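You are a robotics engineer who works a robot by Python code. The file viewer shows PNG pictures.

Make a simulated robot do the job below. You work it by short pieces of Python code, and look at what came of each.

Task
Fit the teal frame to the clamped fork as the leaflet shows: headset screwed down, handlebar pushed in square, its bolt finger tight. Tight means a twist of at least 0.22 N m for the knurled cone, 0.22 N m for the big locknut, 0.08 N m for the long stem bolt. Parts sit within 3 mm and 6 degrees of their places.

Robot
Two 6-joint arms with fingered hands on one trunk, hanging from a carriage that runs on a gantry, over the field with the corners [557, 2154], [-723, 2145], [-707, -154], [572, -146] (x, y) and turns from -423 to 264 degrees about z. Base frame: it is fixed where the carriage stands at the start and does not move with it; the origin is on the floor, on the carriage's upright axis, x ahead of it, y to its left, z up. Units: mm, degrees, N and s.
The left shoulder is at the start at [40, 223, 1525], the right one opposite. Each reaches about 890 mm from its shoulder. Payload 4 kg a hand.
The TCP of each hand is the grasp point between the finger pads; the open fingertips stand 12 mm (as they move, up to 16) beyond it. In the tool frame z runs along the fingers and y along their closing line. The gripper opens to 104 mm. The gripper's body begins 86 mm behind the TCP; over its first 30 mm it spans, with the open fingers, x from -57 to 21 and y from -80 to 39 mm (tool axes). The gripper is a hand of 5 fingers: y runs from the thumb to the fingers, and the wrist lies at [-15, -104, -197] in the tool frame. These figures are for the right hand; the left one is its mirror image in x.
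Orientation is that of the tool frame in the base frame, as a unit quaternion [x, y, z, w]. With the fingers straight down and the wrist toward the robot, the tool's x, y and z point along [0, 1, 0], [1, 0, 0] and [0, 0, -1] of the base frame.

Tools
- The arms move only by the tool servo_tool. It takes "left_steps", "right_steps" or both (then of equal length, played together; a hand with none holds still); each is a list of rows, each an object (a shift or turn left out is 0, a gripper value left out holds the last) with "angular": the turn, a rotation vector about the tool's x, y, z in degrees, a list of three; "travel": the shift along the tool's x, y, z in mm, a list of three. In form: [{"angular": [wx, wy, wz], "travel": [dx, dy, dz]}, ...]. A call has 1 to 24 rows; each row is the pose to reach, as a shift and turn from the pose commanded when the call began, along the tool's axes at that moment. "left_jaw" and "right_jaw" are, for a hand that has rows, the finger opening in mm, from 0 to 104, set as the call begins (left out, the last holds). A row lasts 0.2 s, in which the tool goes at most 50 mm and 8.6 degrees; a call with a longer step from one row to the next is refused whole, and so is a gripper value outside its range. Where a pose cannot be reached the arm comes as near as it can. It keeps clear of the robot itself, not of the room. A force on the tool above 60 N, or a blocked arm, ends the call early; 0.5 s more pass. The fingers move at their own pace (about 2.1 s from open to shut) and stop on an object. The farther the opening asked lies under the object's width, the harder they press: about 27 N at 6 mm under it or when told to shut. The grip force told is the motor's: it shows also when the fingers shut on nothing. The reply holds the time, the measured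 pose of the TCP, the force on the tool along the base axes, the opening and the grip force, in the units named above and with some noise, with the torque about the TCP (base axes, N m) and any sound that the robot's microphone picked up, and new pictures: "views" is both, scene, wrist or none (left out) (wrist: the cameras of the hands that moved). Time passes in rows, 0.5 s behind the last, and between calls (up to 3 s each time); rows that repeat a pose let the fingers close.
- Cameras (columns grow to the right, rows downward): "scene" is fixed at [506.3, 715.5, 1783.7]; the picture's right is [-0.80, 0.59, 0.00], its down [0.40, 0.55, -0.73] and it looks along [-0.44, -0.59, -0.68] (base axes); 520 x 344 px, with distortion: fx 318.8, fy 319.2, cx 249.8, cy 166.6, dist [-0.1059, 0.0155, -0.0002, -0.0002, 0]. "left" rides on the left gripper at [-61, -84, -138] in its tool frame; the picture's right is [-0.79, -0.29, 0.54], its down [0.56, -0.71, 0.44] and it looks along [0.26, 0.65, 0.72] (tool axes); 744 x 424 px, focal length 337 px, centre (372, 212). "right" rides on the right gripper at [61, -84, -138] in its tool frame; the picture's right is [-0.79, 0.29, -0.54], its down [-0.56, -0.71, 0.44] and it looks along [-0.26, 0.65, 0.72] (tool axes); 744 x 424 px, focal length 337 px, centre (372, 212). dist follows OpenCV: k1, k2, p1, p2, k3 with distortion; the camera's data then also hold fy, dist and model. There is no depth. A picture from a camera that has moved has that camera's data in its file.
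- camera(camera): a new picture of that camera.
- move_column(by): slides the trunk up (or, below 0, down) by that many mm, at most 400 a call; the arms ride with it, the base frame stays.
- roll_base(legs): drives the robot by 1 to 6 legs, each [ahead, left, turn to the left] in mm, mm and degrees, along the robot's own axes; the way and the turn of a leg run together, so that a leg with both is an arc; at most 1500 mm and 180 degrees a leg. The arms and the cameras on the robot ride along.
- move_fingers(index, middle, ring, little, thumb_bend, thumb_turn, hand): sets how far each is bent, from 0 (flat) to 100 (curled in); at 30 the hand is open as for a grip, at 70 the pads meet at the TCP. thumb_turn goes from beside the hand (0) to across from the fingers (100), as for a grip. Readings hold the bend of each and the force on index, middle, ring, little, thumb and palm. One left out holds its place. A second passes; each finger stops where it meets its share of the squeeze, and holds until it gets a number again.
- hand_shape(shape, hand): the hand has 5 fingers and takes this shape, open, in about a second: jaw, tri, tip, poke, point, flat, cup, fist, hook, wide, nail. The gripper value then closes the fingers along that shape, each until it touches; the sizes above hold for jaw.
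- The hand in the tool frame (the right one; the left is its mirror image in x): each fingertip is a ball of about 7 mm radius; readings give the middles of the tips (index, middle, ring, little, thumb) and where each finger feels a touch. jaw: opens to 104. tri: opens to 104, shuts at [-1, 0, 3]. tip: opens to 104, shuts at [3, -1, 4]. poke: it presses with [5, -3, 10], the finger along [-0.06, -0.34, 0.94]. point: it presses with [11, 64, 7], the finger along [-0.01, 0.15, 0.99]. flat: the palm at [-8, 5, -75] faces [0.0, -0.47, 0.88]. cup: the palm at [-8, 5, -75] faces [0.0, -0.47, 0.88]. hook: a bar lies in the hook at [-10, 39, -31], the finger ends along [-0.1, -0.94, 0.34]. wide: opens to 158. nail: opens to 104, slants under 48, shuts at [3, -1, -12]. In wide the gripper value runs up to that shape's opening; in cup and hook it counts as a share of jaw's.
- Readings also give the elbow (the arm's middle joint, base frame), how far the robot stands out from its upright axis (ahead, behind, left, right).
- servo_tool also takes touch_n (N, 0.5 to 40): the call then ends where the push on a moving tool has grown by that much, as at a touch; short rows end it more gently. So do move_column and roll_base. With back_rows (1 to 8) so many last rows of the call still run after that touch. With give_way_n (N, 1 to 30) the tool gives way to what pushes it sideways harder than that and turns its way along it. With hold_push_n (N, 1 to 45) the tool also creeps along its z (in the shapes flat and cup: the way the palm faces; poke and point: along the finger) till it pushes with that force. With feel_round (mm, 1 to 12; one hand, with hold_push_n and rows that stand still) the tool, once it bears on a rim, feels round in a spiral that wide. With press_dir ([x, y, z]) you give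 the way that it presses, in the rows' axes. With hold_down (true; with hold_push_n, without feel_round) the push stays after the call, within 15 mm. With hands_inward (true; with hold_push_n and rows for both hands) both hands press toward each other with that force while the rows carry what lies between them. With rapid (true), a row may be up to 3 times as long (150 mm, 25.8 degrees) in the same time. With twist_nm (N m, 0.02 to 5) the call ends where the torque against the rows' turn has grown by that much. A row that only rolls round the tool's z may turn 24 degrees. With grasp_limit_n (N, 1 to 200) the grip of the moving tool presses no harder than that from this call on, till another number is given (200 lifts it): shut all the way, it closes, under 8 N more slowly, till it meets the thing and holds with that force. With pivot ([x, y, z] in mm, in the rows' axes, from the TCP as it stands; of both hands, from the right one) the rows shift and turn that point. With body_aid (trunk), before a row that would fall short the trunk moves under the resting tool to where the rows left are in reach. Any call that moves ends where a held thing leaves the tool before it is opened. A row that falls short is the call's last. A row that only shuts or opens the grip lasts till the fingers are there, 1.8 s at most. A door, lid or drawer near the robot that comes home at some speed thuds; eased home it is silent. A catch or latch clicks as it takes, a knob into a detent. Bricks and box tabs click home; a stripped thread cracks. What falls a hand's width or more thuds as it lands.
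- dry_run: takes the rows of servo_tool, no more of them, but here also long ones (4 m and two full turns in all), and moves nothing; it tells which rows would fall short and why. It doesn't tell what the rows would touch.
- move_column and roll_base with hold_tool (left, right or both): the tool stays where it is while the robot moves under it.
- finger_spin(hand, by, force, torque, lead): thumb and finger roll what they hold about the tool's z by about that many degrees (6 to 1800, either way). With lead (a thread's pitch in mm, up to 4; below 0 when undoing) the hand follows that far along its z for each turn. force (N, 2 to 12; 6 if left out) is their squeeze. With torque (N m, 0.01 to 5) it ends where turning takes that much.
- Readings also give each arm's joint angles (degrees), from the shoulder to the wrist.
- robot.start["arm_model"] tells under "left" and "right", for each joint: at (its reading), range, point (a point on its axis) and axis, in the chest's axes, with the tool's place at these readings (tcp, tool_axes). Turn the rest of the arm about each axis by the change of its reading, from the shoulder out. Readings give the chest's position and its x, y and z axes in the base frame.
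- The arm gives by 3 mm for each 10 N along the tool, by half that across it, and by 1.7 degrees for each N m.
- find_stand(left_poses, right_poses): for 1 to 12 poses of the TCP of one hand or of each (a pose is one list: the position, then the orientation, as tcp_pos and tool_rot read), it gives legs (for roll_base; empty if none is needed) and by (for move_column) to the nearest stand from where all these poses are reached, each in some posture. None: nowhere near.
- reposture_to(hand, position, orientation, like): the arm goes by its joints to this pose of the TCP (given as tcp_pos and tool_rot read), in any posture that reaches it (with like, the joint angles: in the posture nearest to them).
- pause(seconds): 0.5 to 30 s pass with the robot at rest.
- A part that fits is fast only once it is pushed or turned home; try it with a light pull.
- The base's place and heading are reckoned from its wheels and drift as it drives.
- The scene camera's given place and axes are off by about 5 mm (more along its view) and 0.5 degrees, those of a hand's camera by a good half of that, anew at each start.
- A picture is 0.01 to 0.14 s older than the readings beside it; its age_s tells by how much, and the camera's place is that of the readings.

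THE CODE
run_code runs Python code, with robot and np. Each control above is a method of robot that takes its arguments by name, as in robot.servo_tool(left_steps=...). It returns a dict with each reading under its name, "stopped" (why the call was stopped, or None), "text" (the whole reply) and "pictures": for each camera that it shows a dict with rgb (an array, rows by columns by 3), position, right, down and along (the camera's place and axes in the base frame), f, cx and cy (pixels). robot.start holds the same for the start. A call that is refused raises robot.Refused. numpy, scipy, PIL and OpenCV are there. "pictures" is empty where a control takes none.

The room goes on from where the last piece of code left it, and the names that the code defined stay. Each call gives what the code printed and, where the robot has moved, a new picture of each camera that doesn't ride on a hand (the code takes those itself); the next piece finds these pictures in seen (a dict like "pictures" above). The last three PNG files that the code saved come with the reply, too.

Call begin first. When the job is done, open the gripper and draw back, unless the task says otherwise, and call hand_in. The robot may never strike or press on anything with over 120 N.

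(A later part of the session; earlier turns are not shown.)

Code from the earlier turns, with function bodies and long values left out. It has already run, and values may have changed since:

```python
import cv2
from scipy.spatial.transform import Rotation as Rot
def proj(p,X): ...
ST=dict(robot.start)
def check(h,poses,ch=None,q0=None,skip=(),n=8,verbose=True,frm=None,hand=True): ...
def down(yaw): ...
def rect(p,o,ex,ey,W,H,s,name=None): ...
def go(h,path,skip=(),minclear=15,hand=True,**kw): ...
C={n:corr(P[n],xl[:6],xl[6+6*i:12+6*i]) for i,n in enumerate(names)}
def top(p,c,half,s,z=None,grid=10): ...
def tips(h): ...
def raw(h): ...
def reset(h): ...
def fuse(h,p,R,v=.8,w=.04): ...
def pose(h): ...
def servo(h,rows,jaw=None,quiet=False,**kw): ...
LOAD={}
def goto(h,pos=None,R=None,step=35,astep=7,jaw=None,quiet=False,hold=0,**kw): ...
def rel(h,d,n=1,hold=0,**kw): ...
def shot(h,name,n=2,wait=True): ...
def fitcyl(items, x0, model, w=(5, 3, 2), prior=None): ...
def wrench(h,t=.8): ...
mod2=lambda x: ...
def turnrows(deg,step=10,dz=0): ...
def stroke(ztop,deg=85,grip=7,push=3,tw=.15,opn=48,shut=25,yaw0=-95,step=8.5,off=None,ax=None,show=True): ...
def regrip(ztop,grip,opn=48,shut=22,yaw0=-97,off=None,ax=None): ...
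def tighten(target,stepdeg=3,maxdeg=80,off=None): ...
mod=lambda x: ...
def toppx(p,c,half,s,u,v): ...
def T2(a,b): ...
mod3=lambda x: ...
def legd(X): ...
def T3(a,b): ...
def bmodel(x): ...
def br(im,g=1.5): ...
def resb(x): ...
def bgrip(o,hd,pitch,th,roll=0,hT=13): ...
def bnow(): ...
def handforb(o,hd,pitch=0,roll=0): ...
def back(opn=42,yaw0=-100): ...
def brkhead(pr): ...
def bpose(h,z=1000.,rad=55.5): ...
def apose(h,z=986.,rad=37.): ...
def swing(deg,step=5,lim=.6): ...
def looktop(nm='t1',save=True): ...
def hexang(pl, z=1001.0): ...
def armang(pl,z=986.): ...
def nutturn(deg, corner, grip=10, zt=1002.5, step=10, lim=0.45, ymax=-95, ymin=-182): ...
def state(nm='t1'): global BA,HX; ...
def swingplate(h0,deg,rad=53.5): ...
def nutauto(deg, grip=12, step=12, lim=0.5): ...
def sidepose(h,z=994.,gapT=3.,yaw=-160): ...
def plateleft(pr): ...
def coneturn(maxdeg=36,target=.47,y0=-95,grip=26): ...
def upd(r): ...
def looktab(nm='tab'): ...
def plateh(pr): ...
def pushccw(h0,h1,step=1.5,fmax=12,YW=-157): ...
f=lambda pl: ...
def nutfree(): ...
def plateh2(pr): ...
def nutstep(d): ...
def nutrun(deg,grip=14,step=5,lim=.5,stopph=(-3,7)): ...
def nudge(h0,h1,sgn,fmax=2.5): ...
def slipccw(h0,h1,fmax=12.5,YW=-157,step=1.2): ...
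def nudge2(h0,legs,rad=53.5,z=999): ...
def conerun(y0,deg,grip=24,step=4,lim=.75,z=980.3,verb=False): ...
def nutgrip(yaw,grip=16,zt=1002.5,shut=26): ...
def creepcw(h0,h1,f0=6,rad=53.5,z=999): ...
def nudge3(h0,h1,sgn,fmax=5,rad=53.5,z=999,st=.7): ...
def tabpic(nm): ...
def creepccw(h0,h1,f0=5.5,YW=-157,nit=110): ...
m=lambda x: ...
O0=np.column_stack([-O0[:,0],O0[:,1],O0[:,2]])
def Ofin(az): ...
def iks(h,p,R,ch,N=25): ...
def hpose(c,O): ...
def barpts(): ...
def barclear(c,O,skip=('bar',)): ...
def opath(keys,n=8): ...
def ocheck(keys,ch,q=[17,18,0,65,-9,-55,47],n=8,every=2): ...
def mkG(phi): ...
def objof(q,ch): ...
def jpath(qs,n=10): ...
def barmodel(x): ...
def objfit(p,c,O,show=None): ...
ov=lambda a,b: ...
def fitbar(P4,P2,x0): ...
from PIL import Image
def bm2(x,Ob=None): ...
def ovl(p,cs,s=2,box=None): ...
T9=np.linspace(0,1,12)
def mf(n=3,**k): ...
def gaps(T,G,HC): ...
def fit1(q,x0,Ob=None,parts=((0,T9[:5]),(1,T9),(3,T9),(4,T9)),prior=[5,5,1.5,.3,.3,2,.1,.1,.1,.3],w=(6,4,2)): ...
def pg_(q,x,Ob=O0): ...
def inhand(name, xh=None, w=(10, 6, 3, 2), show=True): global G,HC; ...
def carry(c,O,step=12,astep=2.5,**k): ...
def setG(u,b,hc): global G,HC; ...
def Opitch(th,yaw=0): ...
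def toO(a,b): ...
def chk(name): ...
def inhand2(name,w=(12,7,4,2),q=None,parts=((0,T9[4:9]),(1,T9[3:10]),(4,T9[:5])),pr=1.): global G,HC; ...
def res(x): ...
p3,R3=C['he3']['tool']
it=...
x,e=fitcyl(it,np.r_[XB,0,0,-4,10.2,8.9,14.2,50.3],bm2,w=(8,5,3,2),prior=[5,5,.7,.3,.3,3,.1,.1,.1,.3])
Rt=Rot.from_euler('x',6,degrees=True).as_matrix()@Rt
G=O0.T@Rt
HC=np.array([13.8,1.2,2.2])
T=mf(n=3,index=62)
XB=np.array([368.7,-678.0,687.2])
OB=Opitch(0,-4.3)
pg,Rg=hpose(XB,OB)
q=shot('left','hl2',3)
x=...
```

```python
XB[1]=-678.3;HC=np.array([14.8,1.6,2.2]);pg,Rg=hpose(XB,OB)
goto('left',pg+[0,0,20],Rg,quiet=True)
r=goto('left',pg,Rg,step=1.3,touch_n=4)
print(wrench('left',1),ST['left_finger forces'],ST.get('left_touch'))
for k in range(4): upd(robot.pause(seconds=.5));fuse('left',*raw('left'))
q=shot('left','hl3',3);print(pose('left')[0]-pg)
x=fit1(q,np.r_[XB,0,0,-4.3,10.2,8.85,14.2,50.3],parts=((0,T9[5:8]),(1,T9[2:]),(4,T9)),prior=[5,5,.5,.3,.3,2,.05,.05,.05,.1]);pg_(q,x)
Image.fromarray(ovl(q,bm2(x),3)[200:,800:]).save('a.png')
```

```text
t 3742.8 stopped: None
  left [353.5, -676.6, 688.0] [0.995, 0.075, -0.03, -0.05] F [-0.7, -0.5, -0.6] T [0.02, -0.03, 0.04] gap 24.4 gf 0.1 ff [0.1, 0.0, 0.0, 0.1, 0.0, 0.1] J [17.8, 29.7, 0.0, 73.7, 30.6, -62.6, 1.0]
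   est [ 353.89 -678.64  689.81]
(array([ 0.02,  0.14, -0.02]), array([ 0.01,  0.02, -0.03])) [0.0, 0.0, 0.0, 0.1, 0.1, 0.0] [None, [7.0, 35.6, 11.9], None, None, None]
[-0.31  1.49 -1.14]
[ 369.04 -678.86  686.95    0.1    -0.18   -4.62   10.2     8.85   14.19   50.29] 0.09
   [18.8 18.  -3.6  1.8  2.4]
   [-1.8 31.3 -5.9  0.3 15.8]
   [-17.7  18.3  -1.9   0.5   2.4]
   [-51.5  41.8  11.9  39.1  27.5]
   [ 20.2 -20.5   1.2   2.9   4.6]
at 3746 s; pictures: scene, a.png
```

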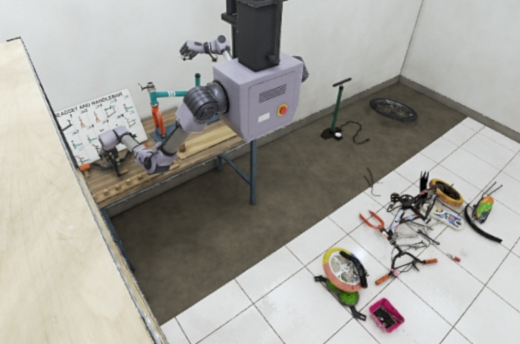

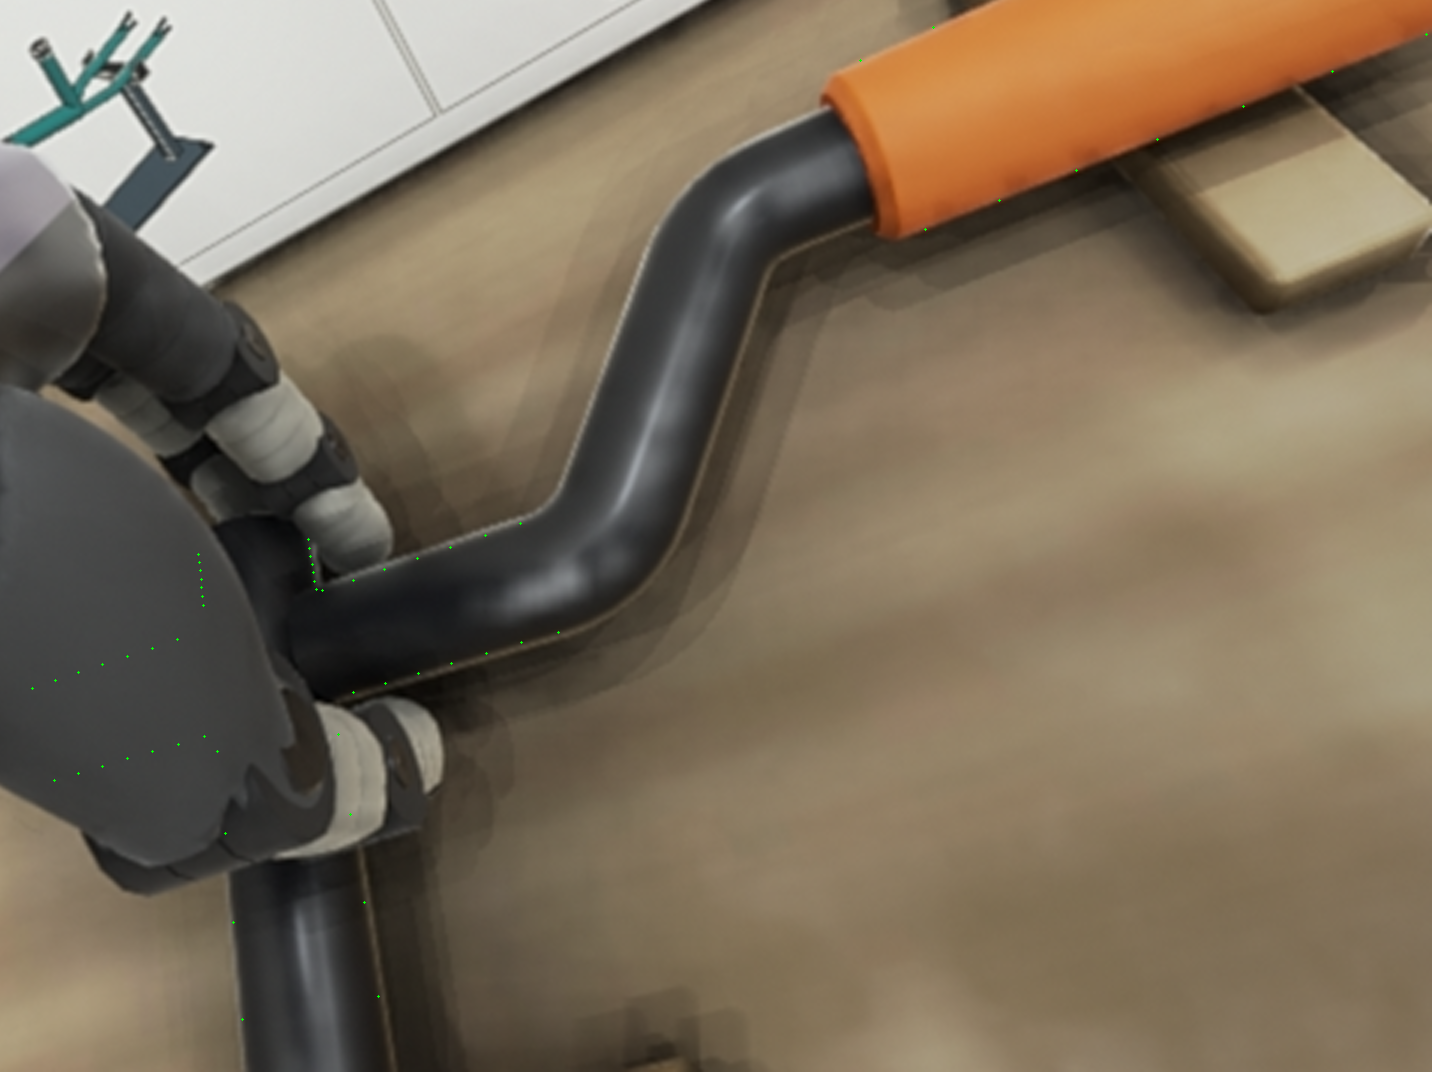

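```python
rel('left',[0.5,-1.2,0.7],2,quiet=True,grasp_limit_n=26)
ST['left_touch']=None
T=mf(n=4,index=72,middle=58,ring=67,thumb_bend=70)
print(wrench('left',1),ST['left_finger forces'],ST.get('left_touch'))
q=shot('left','hl4',3);print(pose('left')[0]-pg)
x=fit1(q,np.r_[XB,0,0,-4.3,10.2,8.85,14.2,50.3],parts=((0,T9[5:8]),(1,T9[2:]),(4,T9)),prior=[5,5,.5,.3,.3,2,.05,.05,.05,.1]);pg_(q,x)
p,R=q['tool'];On=Rot.from_rotvec(np.radians(x[3:6])).as_matrix()@O0;G=On.T@R;HC=R.T@(x[:3]-p)
print('contacts',[None if t is None else (G@(np.array(t)-HC)).round(1).tolist() for t in ST['left_touch']])
Image.fromarray(ovl(q,bm2(x),3)[200:,800:]).save('a.png')
```

```text
{'index': 72, 'middle': 58, 'ring': 67, 'thumb_bend': 70} 
   [[-5.8, 10.6, 4.7], [9.7, 26.8, 4.6], [27.5, 18.0, 2.6], [54.9, 54.5, -18.3], [3.0, -17.1, 5.3]] [67.0, 54.0, 60.0, 30.0, 70.0, 100.0] ff [6.1, 5.6, 6.8, 0.1, 18.3, 0.0] gf 18.4
(array([-1.78,  1.11,  5.38]), array([ 0.02,  0.  , -0.05])) [5.9, 5.6, 7.0, 0.0, 18.2, 0.0] [[-5.1, 6.2, 5.3], [13.1, 25.2, 9.8], [25.9, 16.8, 4.5], None, [0.6, -12.2, 6.9]]
[-0.09  0.14  0.19]
[ 366.84 -676.24  687.23   -0.05    1.49   -5.     10.19    9.22   14.2    50.3 ] 0.15
   [16.1 15.1 -2.7 -1.  -0.7]
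   [-2.7 27.1 -4.6 -3.9 11.5]
   [-18.1  14.5  -2.2   0.8  -1.3]
   [-54.2  45.3  14.3  43.4  31.5]
   [ 14.1 -13.9  -0.8  -3.3  -2.1]
contacts [[16.5, 11.0, -3.0], [-5.3, 24.4, -10.2], [-16.1, 12.6, -3.3], None, [15.7, -9.2, -3.1]]
at 3752 s; pictures: scene, a.png
```

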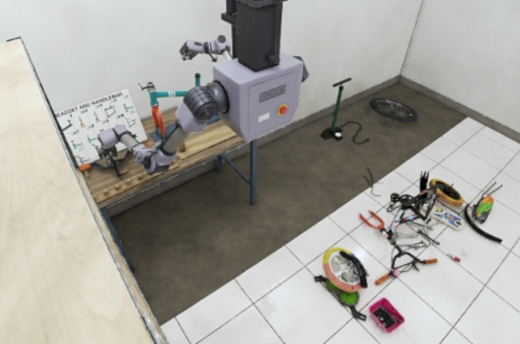

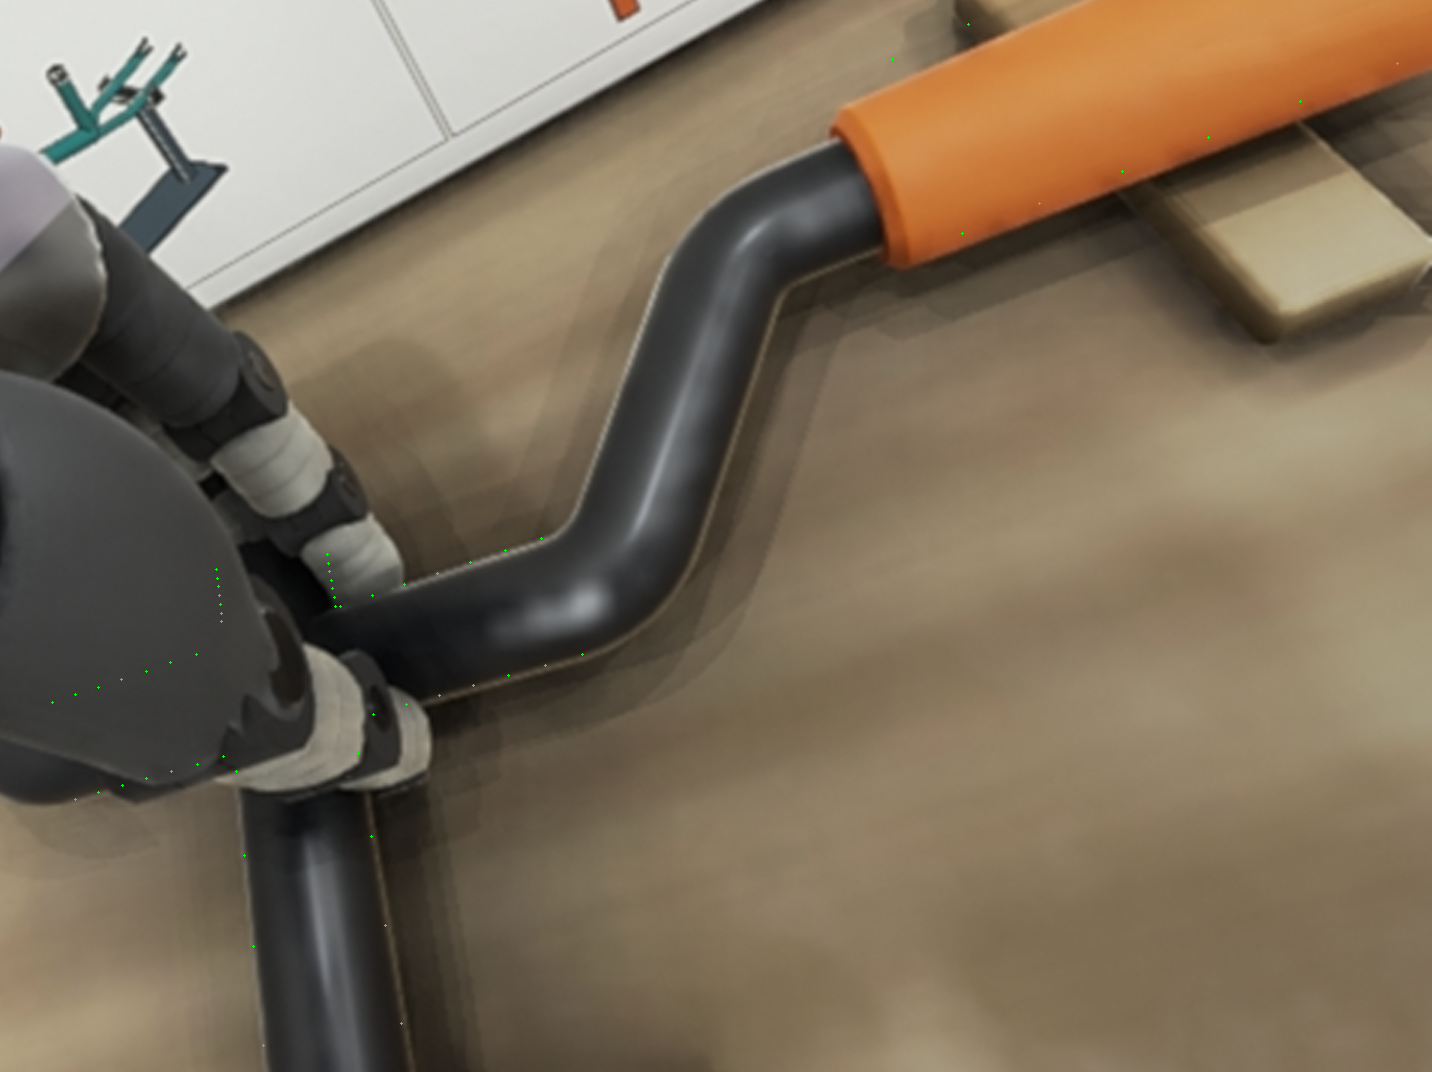

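```python
T=mf(n=2,index=63,middle=48,ring=56,thumb_bend=61)
print(wrench('left',.5))
rel('left',[-0.5,0.3,-2.7],3,quiet=True);print(wrench('left',.5),ST['left_finger forces'])
q=shot('left','hl5',3);print(pose('left')[0]-pg)
x=fit1(q,np.r_[XB+[-1,1,0],0,0,-4.3,10.2,8.85,14.2,50.3],parts=((0,T9[5:8]),(1,T9[2:]),(4,T9)),prior=[5,5,.5,.3,.3,2,.05,.05,.05,.1],w=(10,6,3,2));pg_(q,x)
Image.fromarray(ovl(q,bm2(x),3)[200:,800:]).save('a.png')
```

```text
{'index': 63, 'middle': 48, 'ring': 56, 'thumb_bend': 61} 
   [[-7.2, 15.4, 4.3], [10.3, 36.4, 4.1], [27.7, 26.3, 1.0], [54.9, 54.5, -18.3], [-0.1, -19.9, 3.7]] [63.0, 48.0, 56.0, 30.0, 61.0, 100.0] ff [0.0, 0.1, 0.0, 0.0, 0.0, 0.0] gf 0.0
(array([-0.13,  0.11,  0.03]), array([0.03, 0.01, 0.01]))
(array([ 0.39,  1.24, -0.72]), array([ 0.  ,  0.01, -0.03])) [0.1, 0.0, 0.0, 0.0, 1.5, 0.1]
[-0.58  0.49 -2.35]
[ 368.23 -679.23  687.13   -0.03   -0.38   -3.72   10.2     9.35   14.17   50.32] 0.03
   [19.  16.5 -4.6  2.2  1.1]
   [-2.5 33.2 -7.6  2.2 18. ]
   [-17.6  19.9  -4.5   0.8   4.4]
   [-51.5  43.2  10.1  39.3  28.4]
   [ 19.3 -16.   -0.1   2.    0. ]
at 3756 s; pictures: scene, a.png
```

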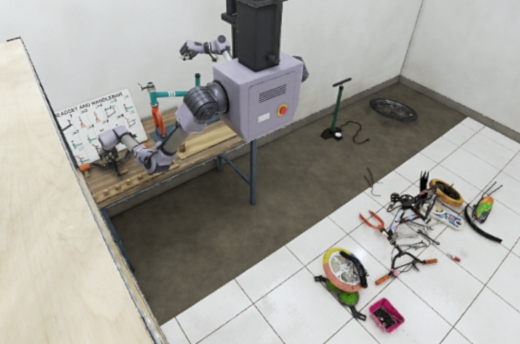

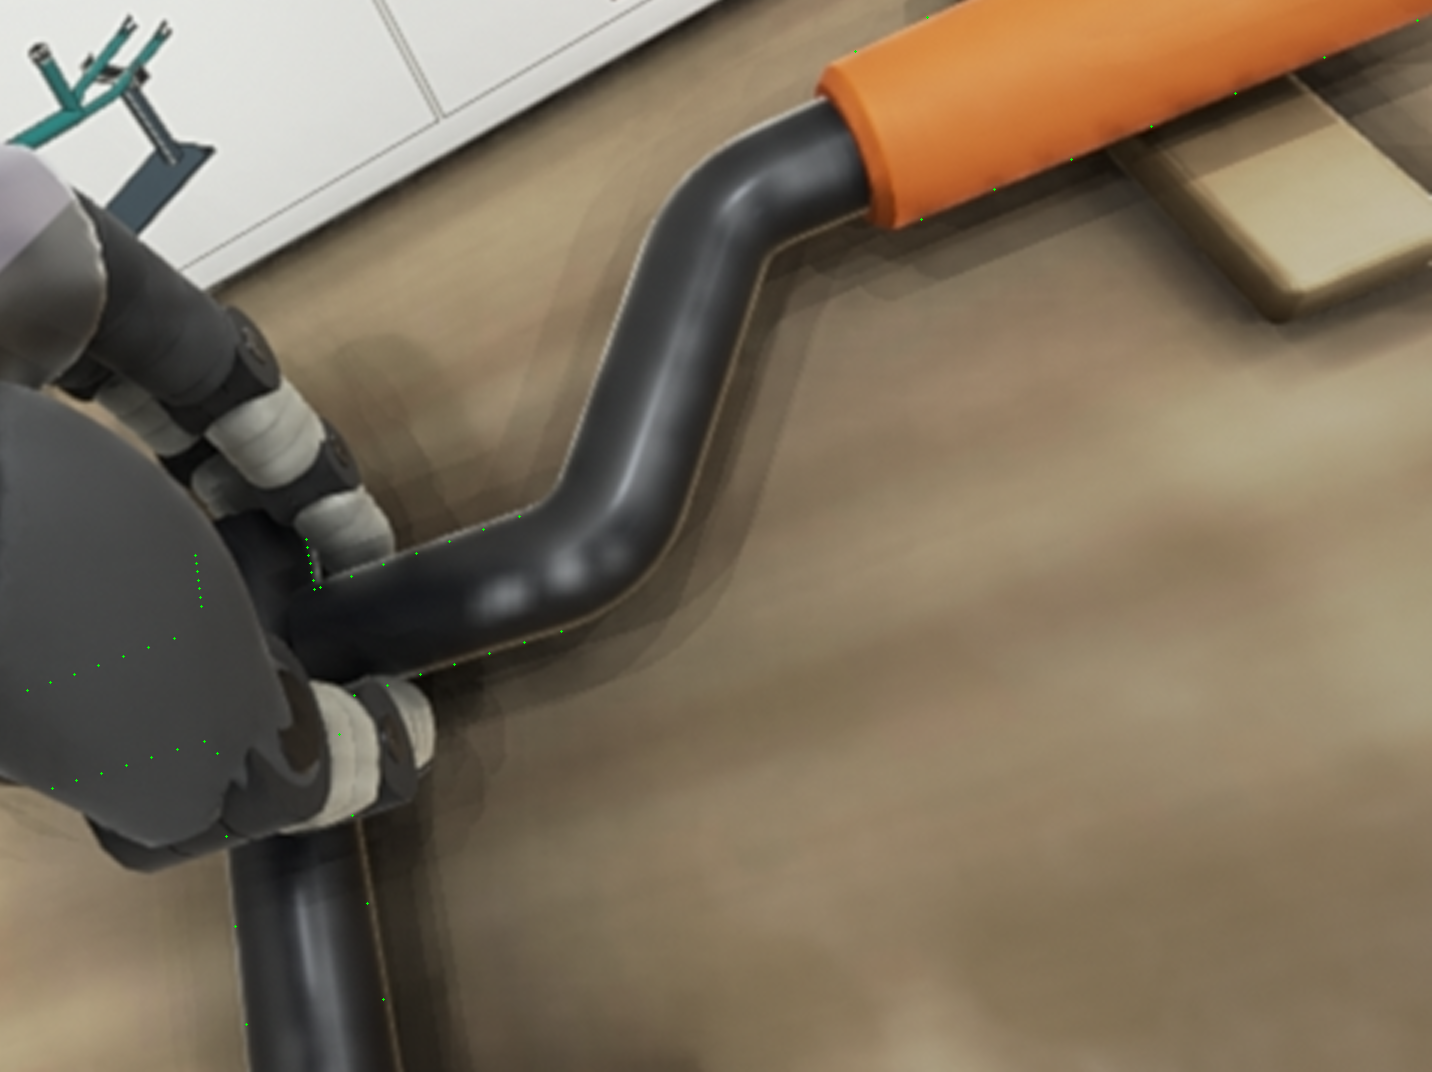

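```python
ST['left_touch']=None
T=mf(n=4,index=72,middle=58,ring=67,thumb_bend=70)
print(wrench('left',1),ST['left_finger forces'],ST.get('left_touch'))
q=shot('left','hl6',2)
x=fit1(q,np.r_[XB+[-1,1,0],0,0,-4.3,10.2,8.85,14.2,50.3],parts=((0,T9[5:8]),(1,T9[2:]),(4,T9)),prior=[5,5,.5,.3,.3,2,.05,.05,.05,.1],w=(10,6,3,2));pg_(q,x)
p,R=q['tool'];On=Rot.from_rotvec(np.radians(x[3:6])).as_matrix()@O0;G=On.T@R;HC=R.T@(x[:3]-p);print(HC)
LOAD['left']=6
for k in range(4):
    rel('left',[0,0,4],3,quiet=True);print(wrench('left',.6),ST['left_finger forces'],ST['left_bend'])
print(np.array(ST['left_fingertips']).round(1).tolist(),ST['left_touch'])
im=inhand2('hl7',parts=((0,T9[3:8]),(1,T9[2:]),(4,T9)));Image.fromarray(im).save('a.png')
```

```text
{'index': 72, 'middle': 58, 'ring': 67, 'thumb_bend': 70} 
   [[-5.9, 11.2, 4.8], [10.0, 28.7, 5.3], [26.8, 18.4, 2.2], [54.9, 54.5, -18.3], [1.5, -17.2, 5.7]] [67.0, 52.0, 61.0, 30.0, 71.0, 100.0] ff [6.6, 7.0, 6.6, 0.0, 19.8, 0.1] gf 20.1
(array([-0.76, -0.83,  2.3 ]), array([ 0.05,  0.02, -0.06])) [6.6, 7.1, 6.5, 0.1, 19.8, 0.0] [[-3.8, 5.2, 4.2], [10.2, 24.5, 5.6], [25.9, 15.1, 0.5], None, [1.3, -13.0, 4.3]]
[ 367.85 -676.67  686.96    0.07   -0.67   -3.25   10.19    8.87   14.18   50.3 ] 0.06
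   [18.3 14.6 -4.4  1.5 -0.8]
   [-0.7 28.3 -7.7 -2.7 13.3]
   [-15.2  15.1  -4.6  -1.4  -0.3]
   [-51.6  46.3  10.2  40.7  31.4]
   [ 16.9 -14.7  -2.8  -0.3  -1.1]
[14.75  0.19  0.25]
(array([-0.61,  0.26, -4.  ]), array([ 0.08,  0.02, -0.03])) [6.6, 6.3, 6.9, 0.1, 20.1, 0.0] [66.0, 52.0, 61.0, 30.0, 70.0, 100.0]
(array([ 0.39,  0.2 , -4.97]), array([0.06, 0.09, 0.01])) [6.8, 6.1, 7.7, 0.0, 20.1, 0.1] [66.0, 52.0, 61.0, 30.0, 70.0, 100.0]
(array([ 0.09,  0.23, -5.39]), array([0.13, 0.05, 0.02])) [6.9, 5.9, 7.9, 0.1, 20.2, 0.0] [66.0, 52.0, 60.0, 30.0, 70.0, 100.0]
(array([ 0.22, -0.15, -5.3 ]), array([0.07, 0.01, 0.  ])) [6.9, 5.9, 8.1, 0.0, 20.3, 0.1] [65.0, 52.0, 60.0, 30.0, 70.0, 100.0]
[[-5.9, 11.2, 4.8], [10.0, 28.7, 5.3], [26.8, 18.4, 2.2], [54.9, 54.5, -18.3], [2.4, -16.0, 5.6]] [[-6.5, 7.0, 5.0], [11.2, 24.5, 7.2], [25.3, 16.4, 0.5], None, [2.7, -12.5, 4.3]]
   rot [ 3.9 -0.8  0.4] HC [14.1  0.5  0.4] c [ 366.9 -676.7  702.7] b [-1.    0.05 -0.02] u [-0.05 -1.   -0.07] 0.06
at 3768 s; pictures: scene, a.png
```

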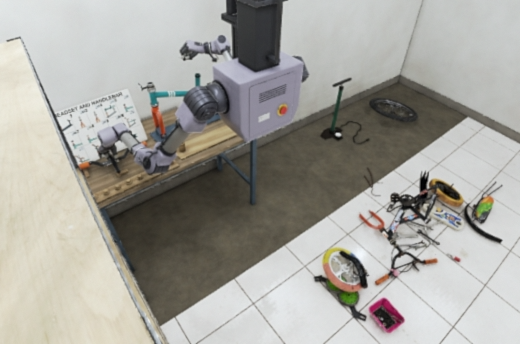

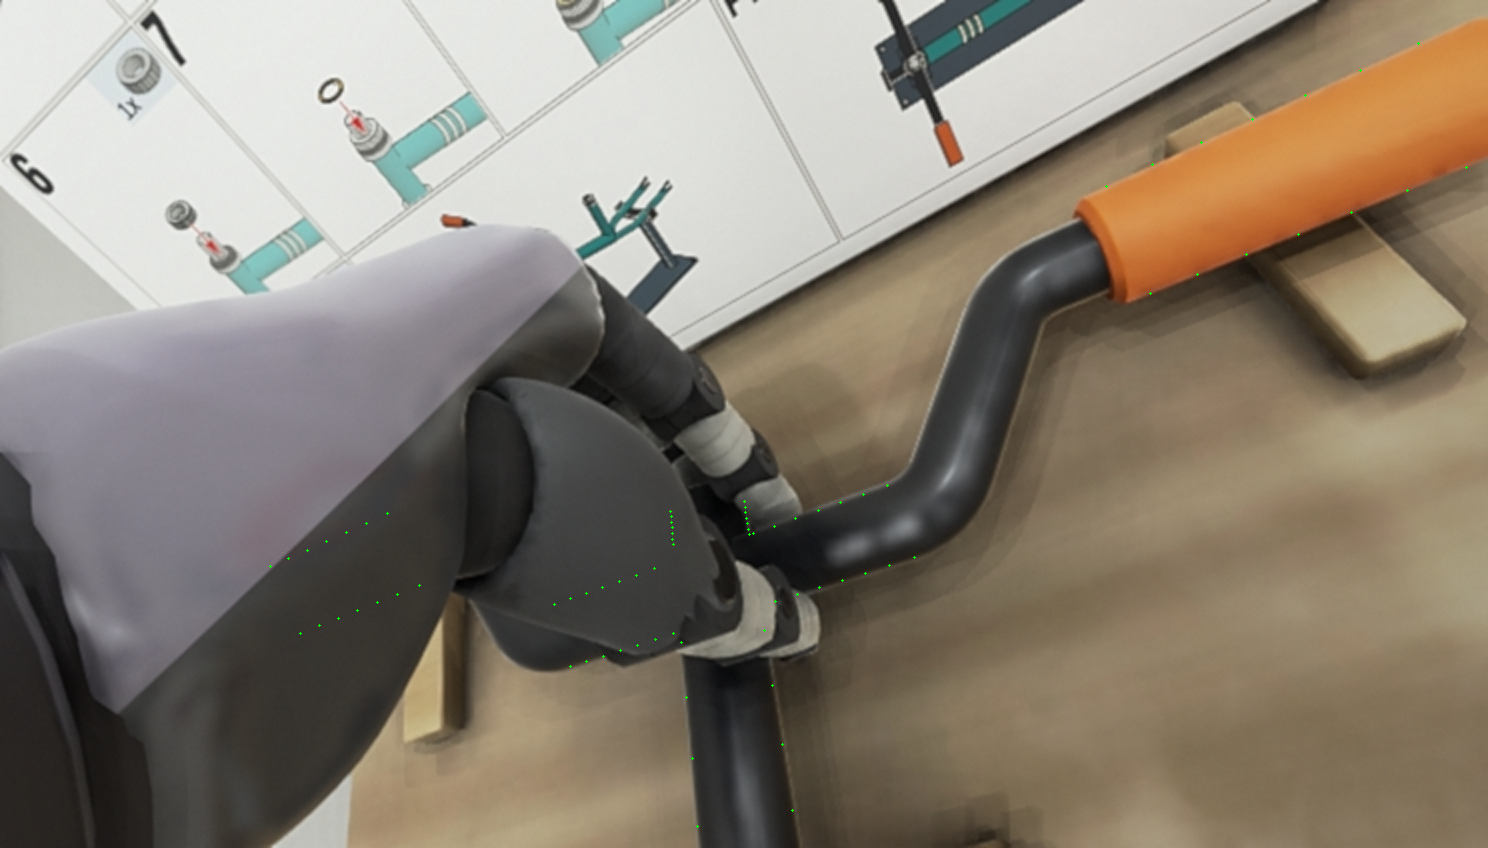

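```python
Ga,HCa=G.copy(),HC.copy()
rel('left',[0,0,-13],6,quiet=True)
for k in range(5):
    rel('left',[0,0,-1.5],2,quiet=True);F,Tq=wrench('left',.6);print(F,ST['left_finger forces'])
    if F[2]>5: break
upd(robot.pause(seconds=2));print(ST['left_finger forces'],ST['left_touch'])
rel('left',[0,0,26],10,quiet=True)
im=inhand2('hl8',parts=((0,T9[3:8]),(1,T9[2:]),(4,T9)))
p0,R0=pose('left')
rows=[{'travel':(R0.T@np.array(d,float)).tolist()} for d in [(0,0,10),(0,0,0),(0,0,10),(0,0,0),(10,0,0),(0,0,0),(10,0,0),(0,0,0),(0,10,0),(0,0,0),(0,10,0),(0,0,0)]]
servo('left',rows,quiet=True);upd(robot.pause(seconds=4))
im=inhand2('hl9',parts=((0,T9[3:8]),(1,T9[2:]),(4,T9)));print(ST['left_finger forces'],ST['left_touch'])
print('change',np.degrees(Rot.from_matrix(G@Ga.T).as_rotvec()).round(1),(HC-HCa).round(1))
Image.fromarray(im).save('a.png')
```

```text
[-0.41  0.74 -3.22] [6.5, 6.6, 7.6, 0.0, 20.9, 0.1]
[ 0.5  -0.21 -1.2 ] [6.6, 6.8, 7.7, 0.1, 20.7, 0.0]
[-1.43  1.27  2.73] [6.2, 6.3, 7.6, 0.1, 21.7, 0.0]
[-2.46  1.8   6.76] [6.2, 6.3, 7.1, 0.0, 22.5, 0.1]
[6.3, 6.2, 7.0, 0.0, 22.5, 0.0] [[-5.9, 5.4, 4.5], [10.5, 24.0, 6.6], [26.6, 14.5, 0.5], None, [1.8, -12.7, 4.3]]
   rot [ 1.3 -0.2  0.4] HC [14.   0.3  0.3] c [ 367.  -677.9  709.9] b [-1.    0.04 -0.03] u [-0.04 -0.99 -0.09] 0.05
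t 3779.6 stopped: stopped in row 4 (left hand): the held thing left the tool; the commanded pose is now the measured one
  left [355.0, -680.8, 715.0] [0.996, 0.076, -0.028, -0.049] F [-0.1, -0.2, -1.1] T [-0.01, 0.02, 0.04] gap 0.0 gf 0.0 ff [0.0, 0.1, 0.1, 0.1, 0.0, 0.1] J [18.5, 31.0, 0.0, 77.0, 30.9, -66.0, 2.5]
   est [ 355.  -680.8  715. ]
   >> ['stopped in row 4 (left hand): the held thing left the tool; the commanded pose is now the measured one']
   rot [-4.3 -1.2  0.3] HC [14.1  1.5 -0.6] c [ 368.8 -680.1  714.8] b [-1.    0.03 -0.05] u [-0.03 -1.   -0.02] 0.13
[0.0, 0.1, 0.1, 0.0, 0.0, 0.0] [[-5.3, 6.8, 5.6], [11.5, 25.8, 7.5], [25.4, 15.2, 1.0], None, [1.8, -13.3, 4.7]]
change [-2.9 -1.4 -0.9] [ 0.   1.1 -1. ]
at 3784 s; pictures: scene, a.png
```

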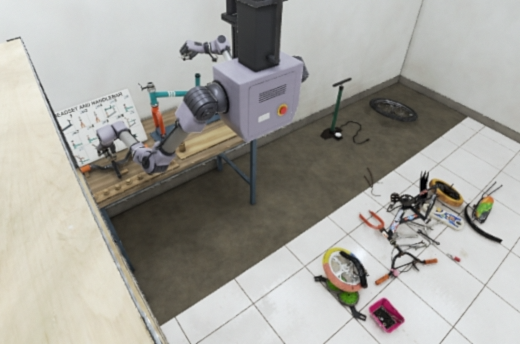

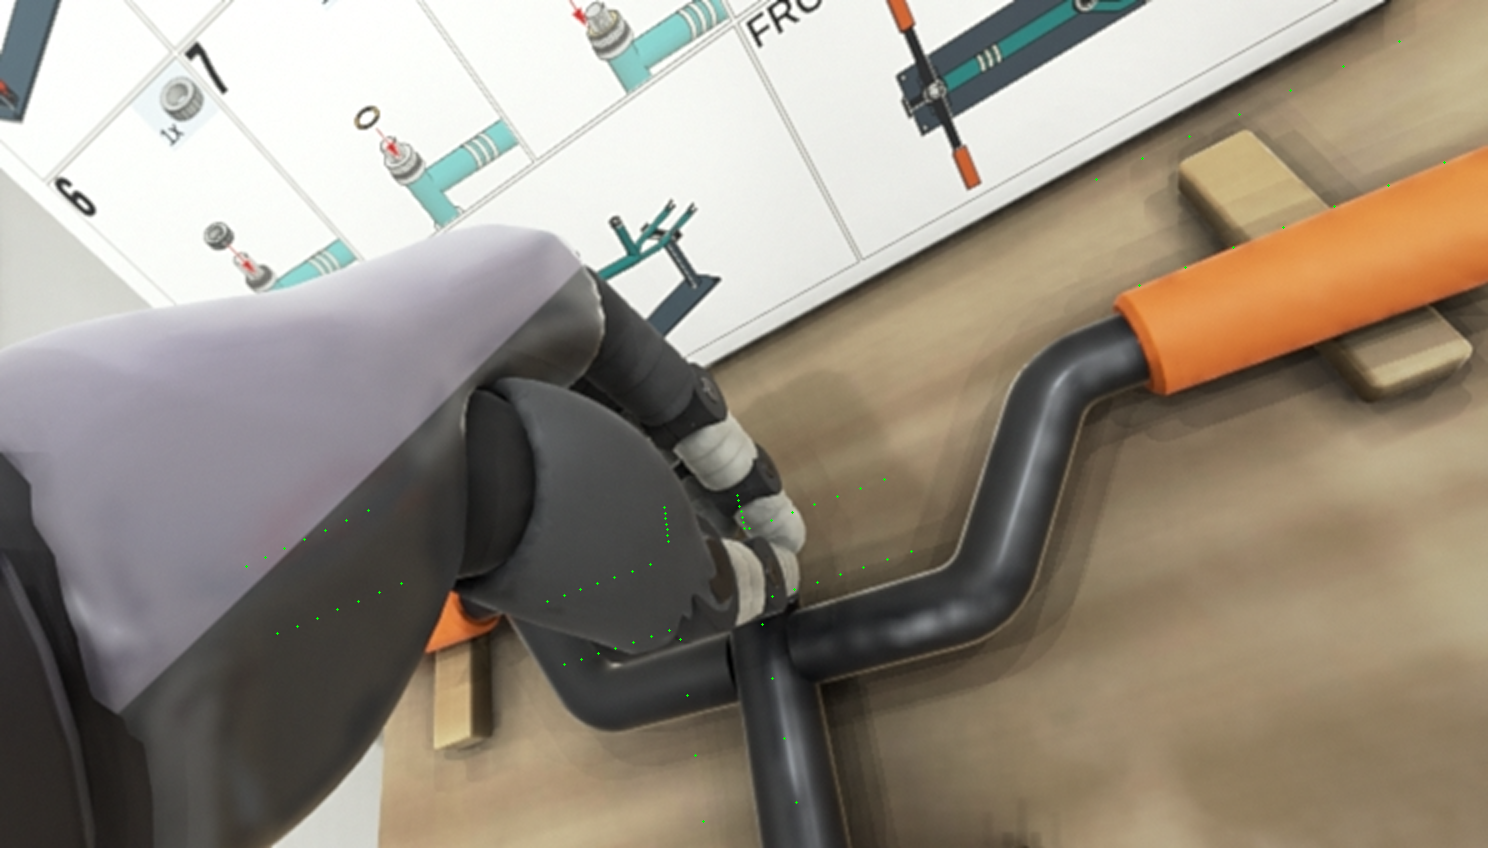

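```python
LOAD['left']=0;reset('left')
rel('left',[0,0,40],4,quiet=True)
upd(robot.hand_shape(shape='jaw',hand='left'))
go('left',[(np.array([380,-640,800.]),down(-80))],skip=('bar',));shot('left','hm0',3)
Image.fromarray(cv2.resize(C['hm0']['rgb'],None,fx=2,fy=2,interpolation=cv2.INTER_CUBIC)).save('b.png')
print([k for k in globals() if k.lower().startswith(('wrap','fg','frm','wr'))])
qR=C['hi1']
for P in ([200,-700,1060],[170,-700,1060],[200,-740,1070]):
    print(proj(qR,np.array([P,np.array(P)+[0,0,100]],float)).round(),check('left',[(np.array([300,-680,950.]),down(-90)),(np.array(P,float),down(-100))],verbose=False)[:2])
```

```text
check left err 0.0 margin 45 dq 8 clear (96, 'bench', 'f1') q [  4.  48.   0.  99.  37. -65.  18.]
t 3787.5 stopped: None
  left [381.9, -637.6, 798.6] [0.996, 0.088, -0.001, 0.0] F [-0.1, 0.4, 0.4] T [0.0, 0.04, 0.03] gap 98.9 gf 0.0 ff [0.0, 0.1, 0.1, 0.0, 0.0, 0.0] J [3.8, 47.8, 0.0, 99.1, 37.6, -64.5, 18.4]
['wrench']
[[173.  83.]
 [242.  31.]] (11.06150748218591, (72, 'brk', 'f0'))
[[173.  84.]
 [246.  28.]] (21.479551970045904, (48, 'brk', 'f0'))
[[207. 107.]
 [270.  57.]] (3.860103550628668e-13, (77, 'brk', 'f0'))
at 3788 s; pictures: scene, b.png
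```

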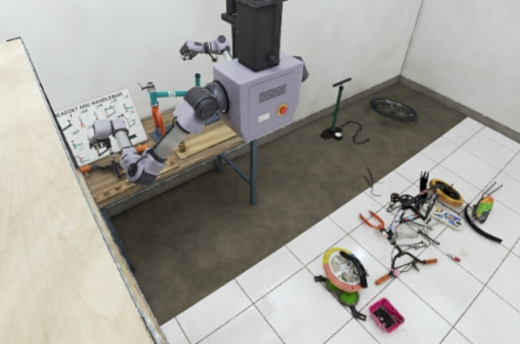

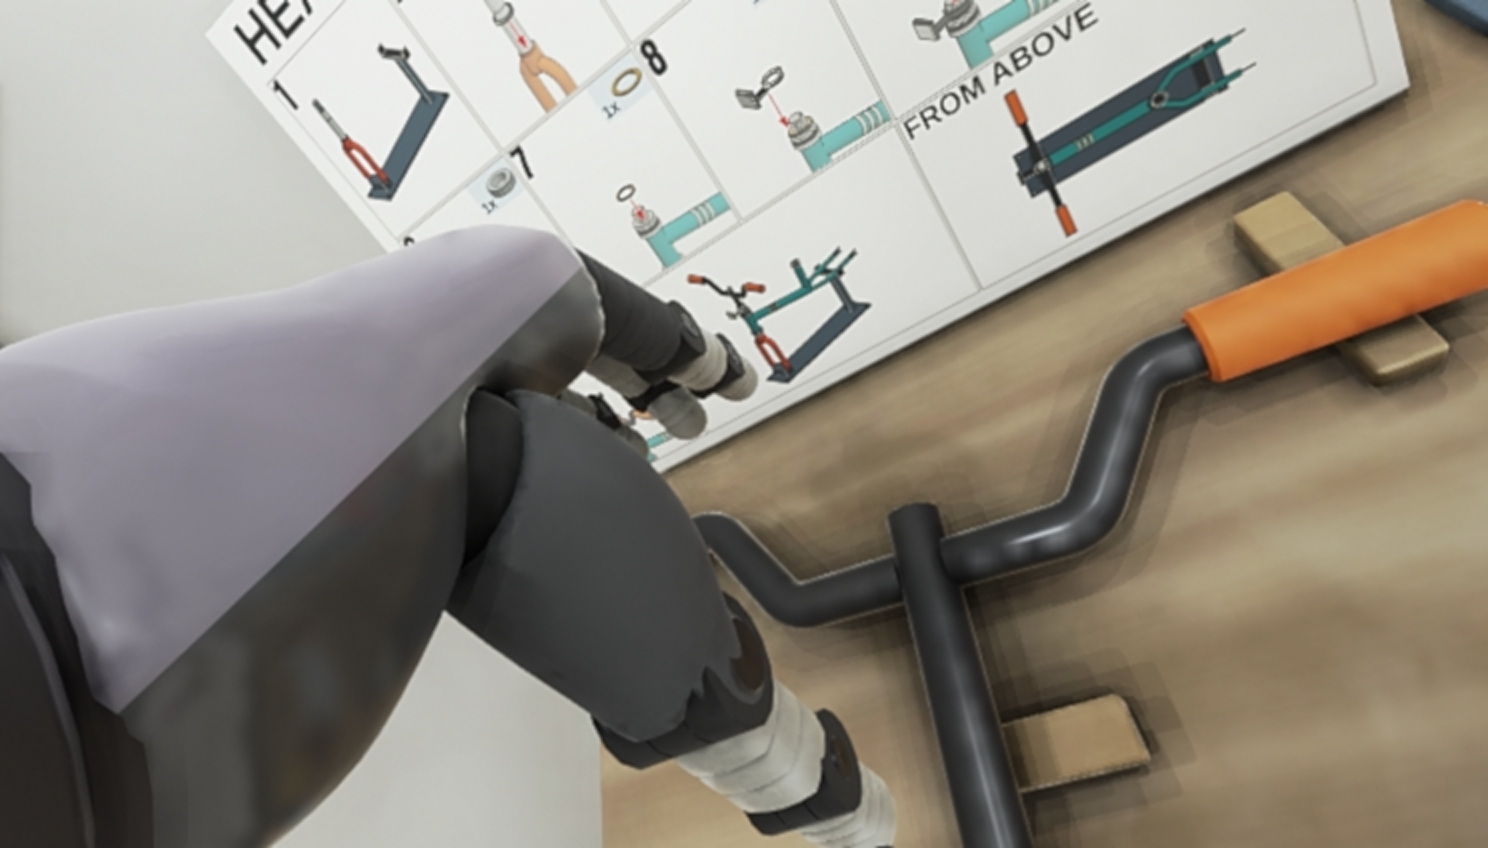

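```python
go('left',[(np.array([320,-700,950.]),down(-90)),(np.array([190,-750,1070.]),down(-100))])
def handpic(name,lab,xx=0):
    q=shot('right',name,2,wait=False);p,R=pose('left')
    im=rect(q,p+R@[xx,-90,-130],R[:,1],R[:,2],180,160,3).copy()
    for y in range(-80,90,20): cv2.line(im,(int((y+90)*3),0),(int((y+90)*3),480),(0,0,255) if y else (255,0,0),1)
    for z in range(-120,30,20): cv2.line(im,(0,int((z+130)*3)),(540,int((z+130)*3)),(0,0,255) if z else (255,0,0),1)
    cv2.putText(im,lab,(5,20),0,.7,(255,0,0),2);return im
ims=[];HG={}
for b,tb,tt in ((66,66,100),(74,70,100),(80,75,100),(86,80,100),(92,85,100),(100,100,100)):
    for k in range(2): upd(robot.move_fingers(hand='left',index=b,middle=b,ring=b,little=b,thumb_bend=tb if b<70 else 50,thumb_turn=tt))
    upd(robot.pause(seconds=.5));HG[b]=np.array(ST['left_fingertips']);print(b,HG[b].round().tolist(),ST['left_bend'])
    ims.append(handpic('hs',str(b),-8))
Image.fromarray(np.vstack([np.hstack(ims[:3]),np.hstack(ims[3:])])).resize((1566,928)).save('a.png')
```

```text
check left err 0.0 margin 1 dq 8 clear (70, 'brk', 'f0') q [  55.   14.    0.   96.   22. -114.   -4.]
t 3791.0 stopped: None
  left [189.8, -751.0, 1068.4] [0.996, -0.088, -0.002, -0.001] F [-0.3, 0.3, 0.3] T [-0.01, 0.01, 0.03] gap 98.9 gf 0.1 ff [0.0, 0.0, 0.0, 0.0, 0.1, 0.0] J [55.2, 14.2, 0.0, 95.3, 21.5, -113.7, -3.9]
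66 [[-7.0, 13.0, 4.0], [10.0, 12.0, 4.0], [27.0, 12.0, 1.0], [45.0, 14.0, -11.0], [-0.0, -13.0, 3.0]] [65.0, 66.0, 66.0, 66.0, 66.0, 100.0]
Traceback (most recent call last):
  File "code379", line 12, in <module>
    ims.append(handpic('hs',str(b),-8))
               ~~~~~~~^^^^^^^^^^^^^^^^
  File "code379", line 3, in handpic
    q=shot('right',name,2,wait=False);p,R=pose('left')
  File "code37", line 49, in shot
    pic=snapn(h,name,n)
  File "code35", line 9, in snapn
    P[name]=p;return p
    ~^^^^^^
TypeError: list indices must be integers or slices, not str
at 3794 s; pictures: scene
```

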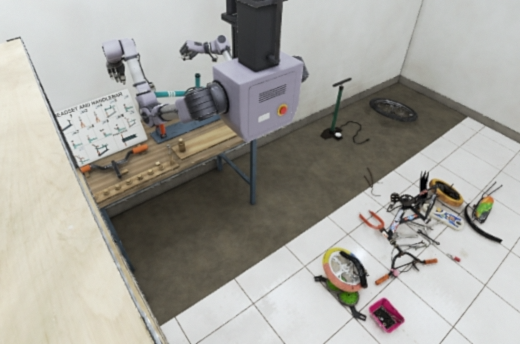

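```python
P={}
ims=[];HG={}
for b,tb,tt in ((66,66,100),(74,70,100),(80,75,100),(86,80,100),(92,85,100),(100,100,100)):
    for k in range(2): upd(robot.move_fingers(hand='left',index=b,middle=b,ring=b,little=b,thumb_bend=tb if b<70 else 50,thumb_turn=tt))
    upd(robot.pause(seconds=.5));HG[b]=np.array(ST['left_fingertips']);print(b,HG[b].round().tolist(),ST['left_bend'])
    ims.append(handpic('hs',str(b),-8))
Image.fromarray(np.vstack([np.hstack(ims[:3]),np.hstack(ims[3:])])).resize((1566,928)).save('a.png')
```

```text
66 [[-7.0, 13.0, 4.0], [10.0, 12.0, 4.0], [27.0, 12.0, 1.0], [45.0, 14.0, -11.0], [-0.0, -13.0, 3.0]] [65.0, 66.0, 66.0, 66.0, 66.0, 100.0]
74 [[-5.0, -1.0, -2.0], [9.0, -1.0, -3.0], [26.0, -1.0, -7.0], [43.0, -0.0, -17.0], [0.0, -34.0, 4.0]] [74.0, 74.0, 74.0, 74.0, 57.0, 100.0]
80 [[-6.0, -12.0, -14.0], [10.0, -10.0, -16.0], [24.0, -12.0, -20.0], [41.0, -11.0, -27.0], [0.0, -34.0, 4.0]] [80.0, 80.0, 80.0, 80.0, 57.0, 100.0]
86 [[-5.0, -16.0, -28.0], [10.0, -14.0, -30.0], [25.0, -16.0, -34.0], [40.0, -16.0, -39.0], [0.0, -34.0, 4.0]] [86.0, 86.0, 86.0, 86.0, 40.0, 100.0]
92 [[-4.0, -14.0, -43.0], [10.0, -13.0, -43.0], [24.0, -16.0, -48.0], [40.0, -17.0, -54.0], [0.0, -34.0, 4.0]] [92.0, 92.0, 92.0, 92.0, 41.0, 100.0]
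100 [[-7.0, -6.0, -56.0], [11.0, -7.0, -57.0], [26.0, -9.0, -62.0], [42.0, -10.0, -67.0], [0.0, -34.0, 4.0]] [100.0, 100.0, 100.0, 100.0, 41.0, 100.0]
at 3809 s; pictures: scene, a.png
```

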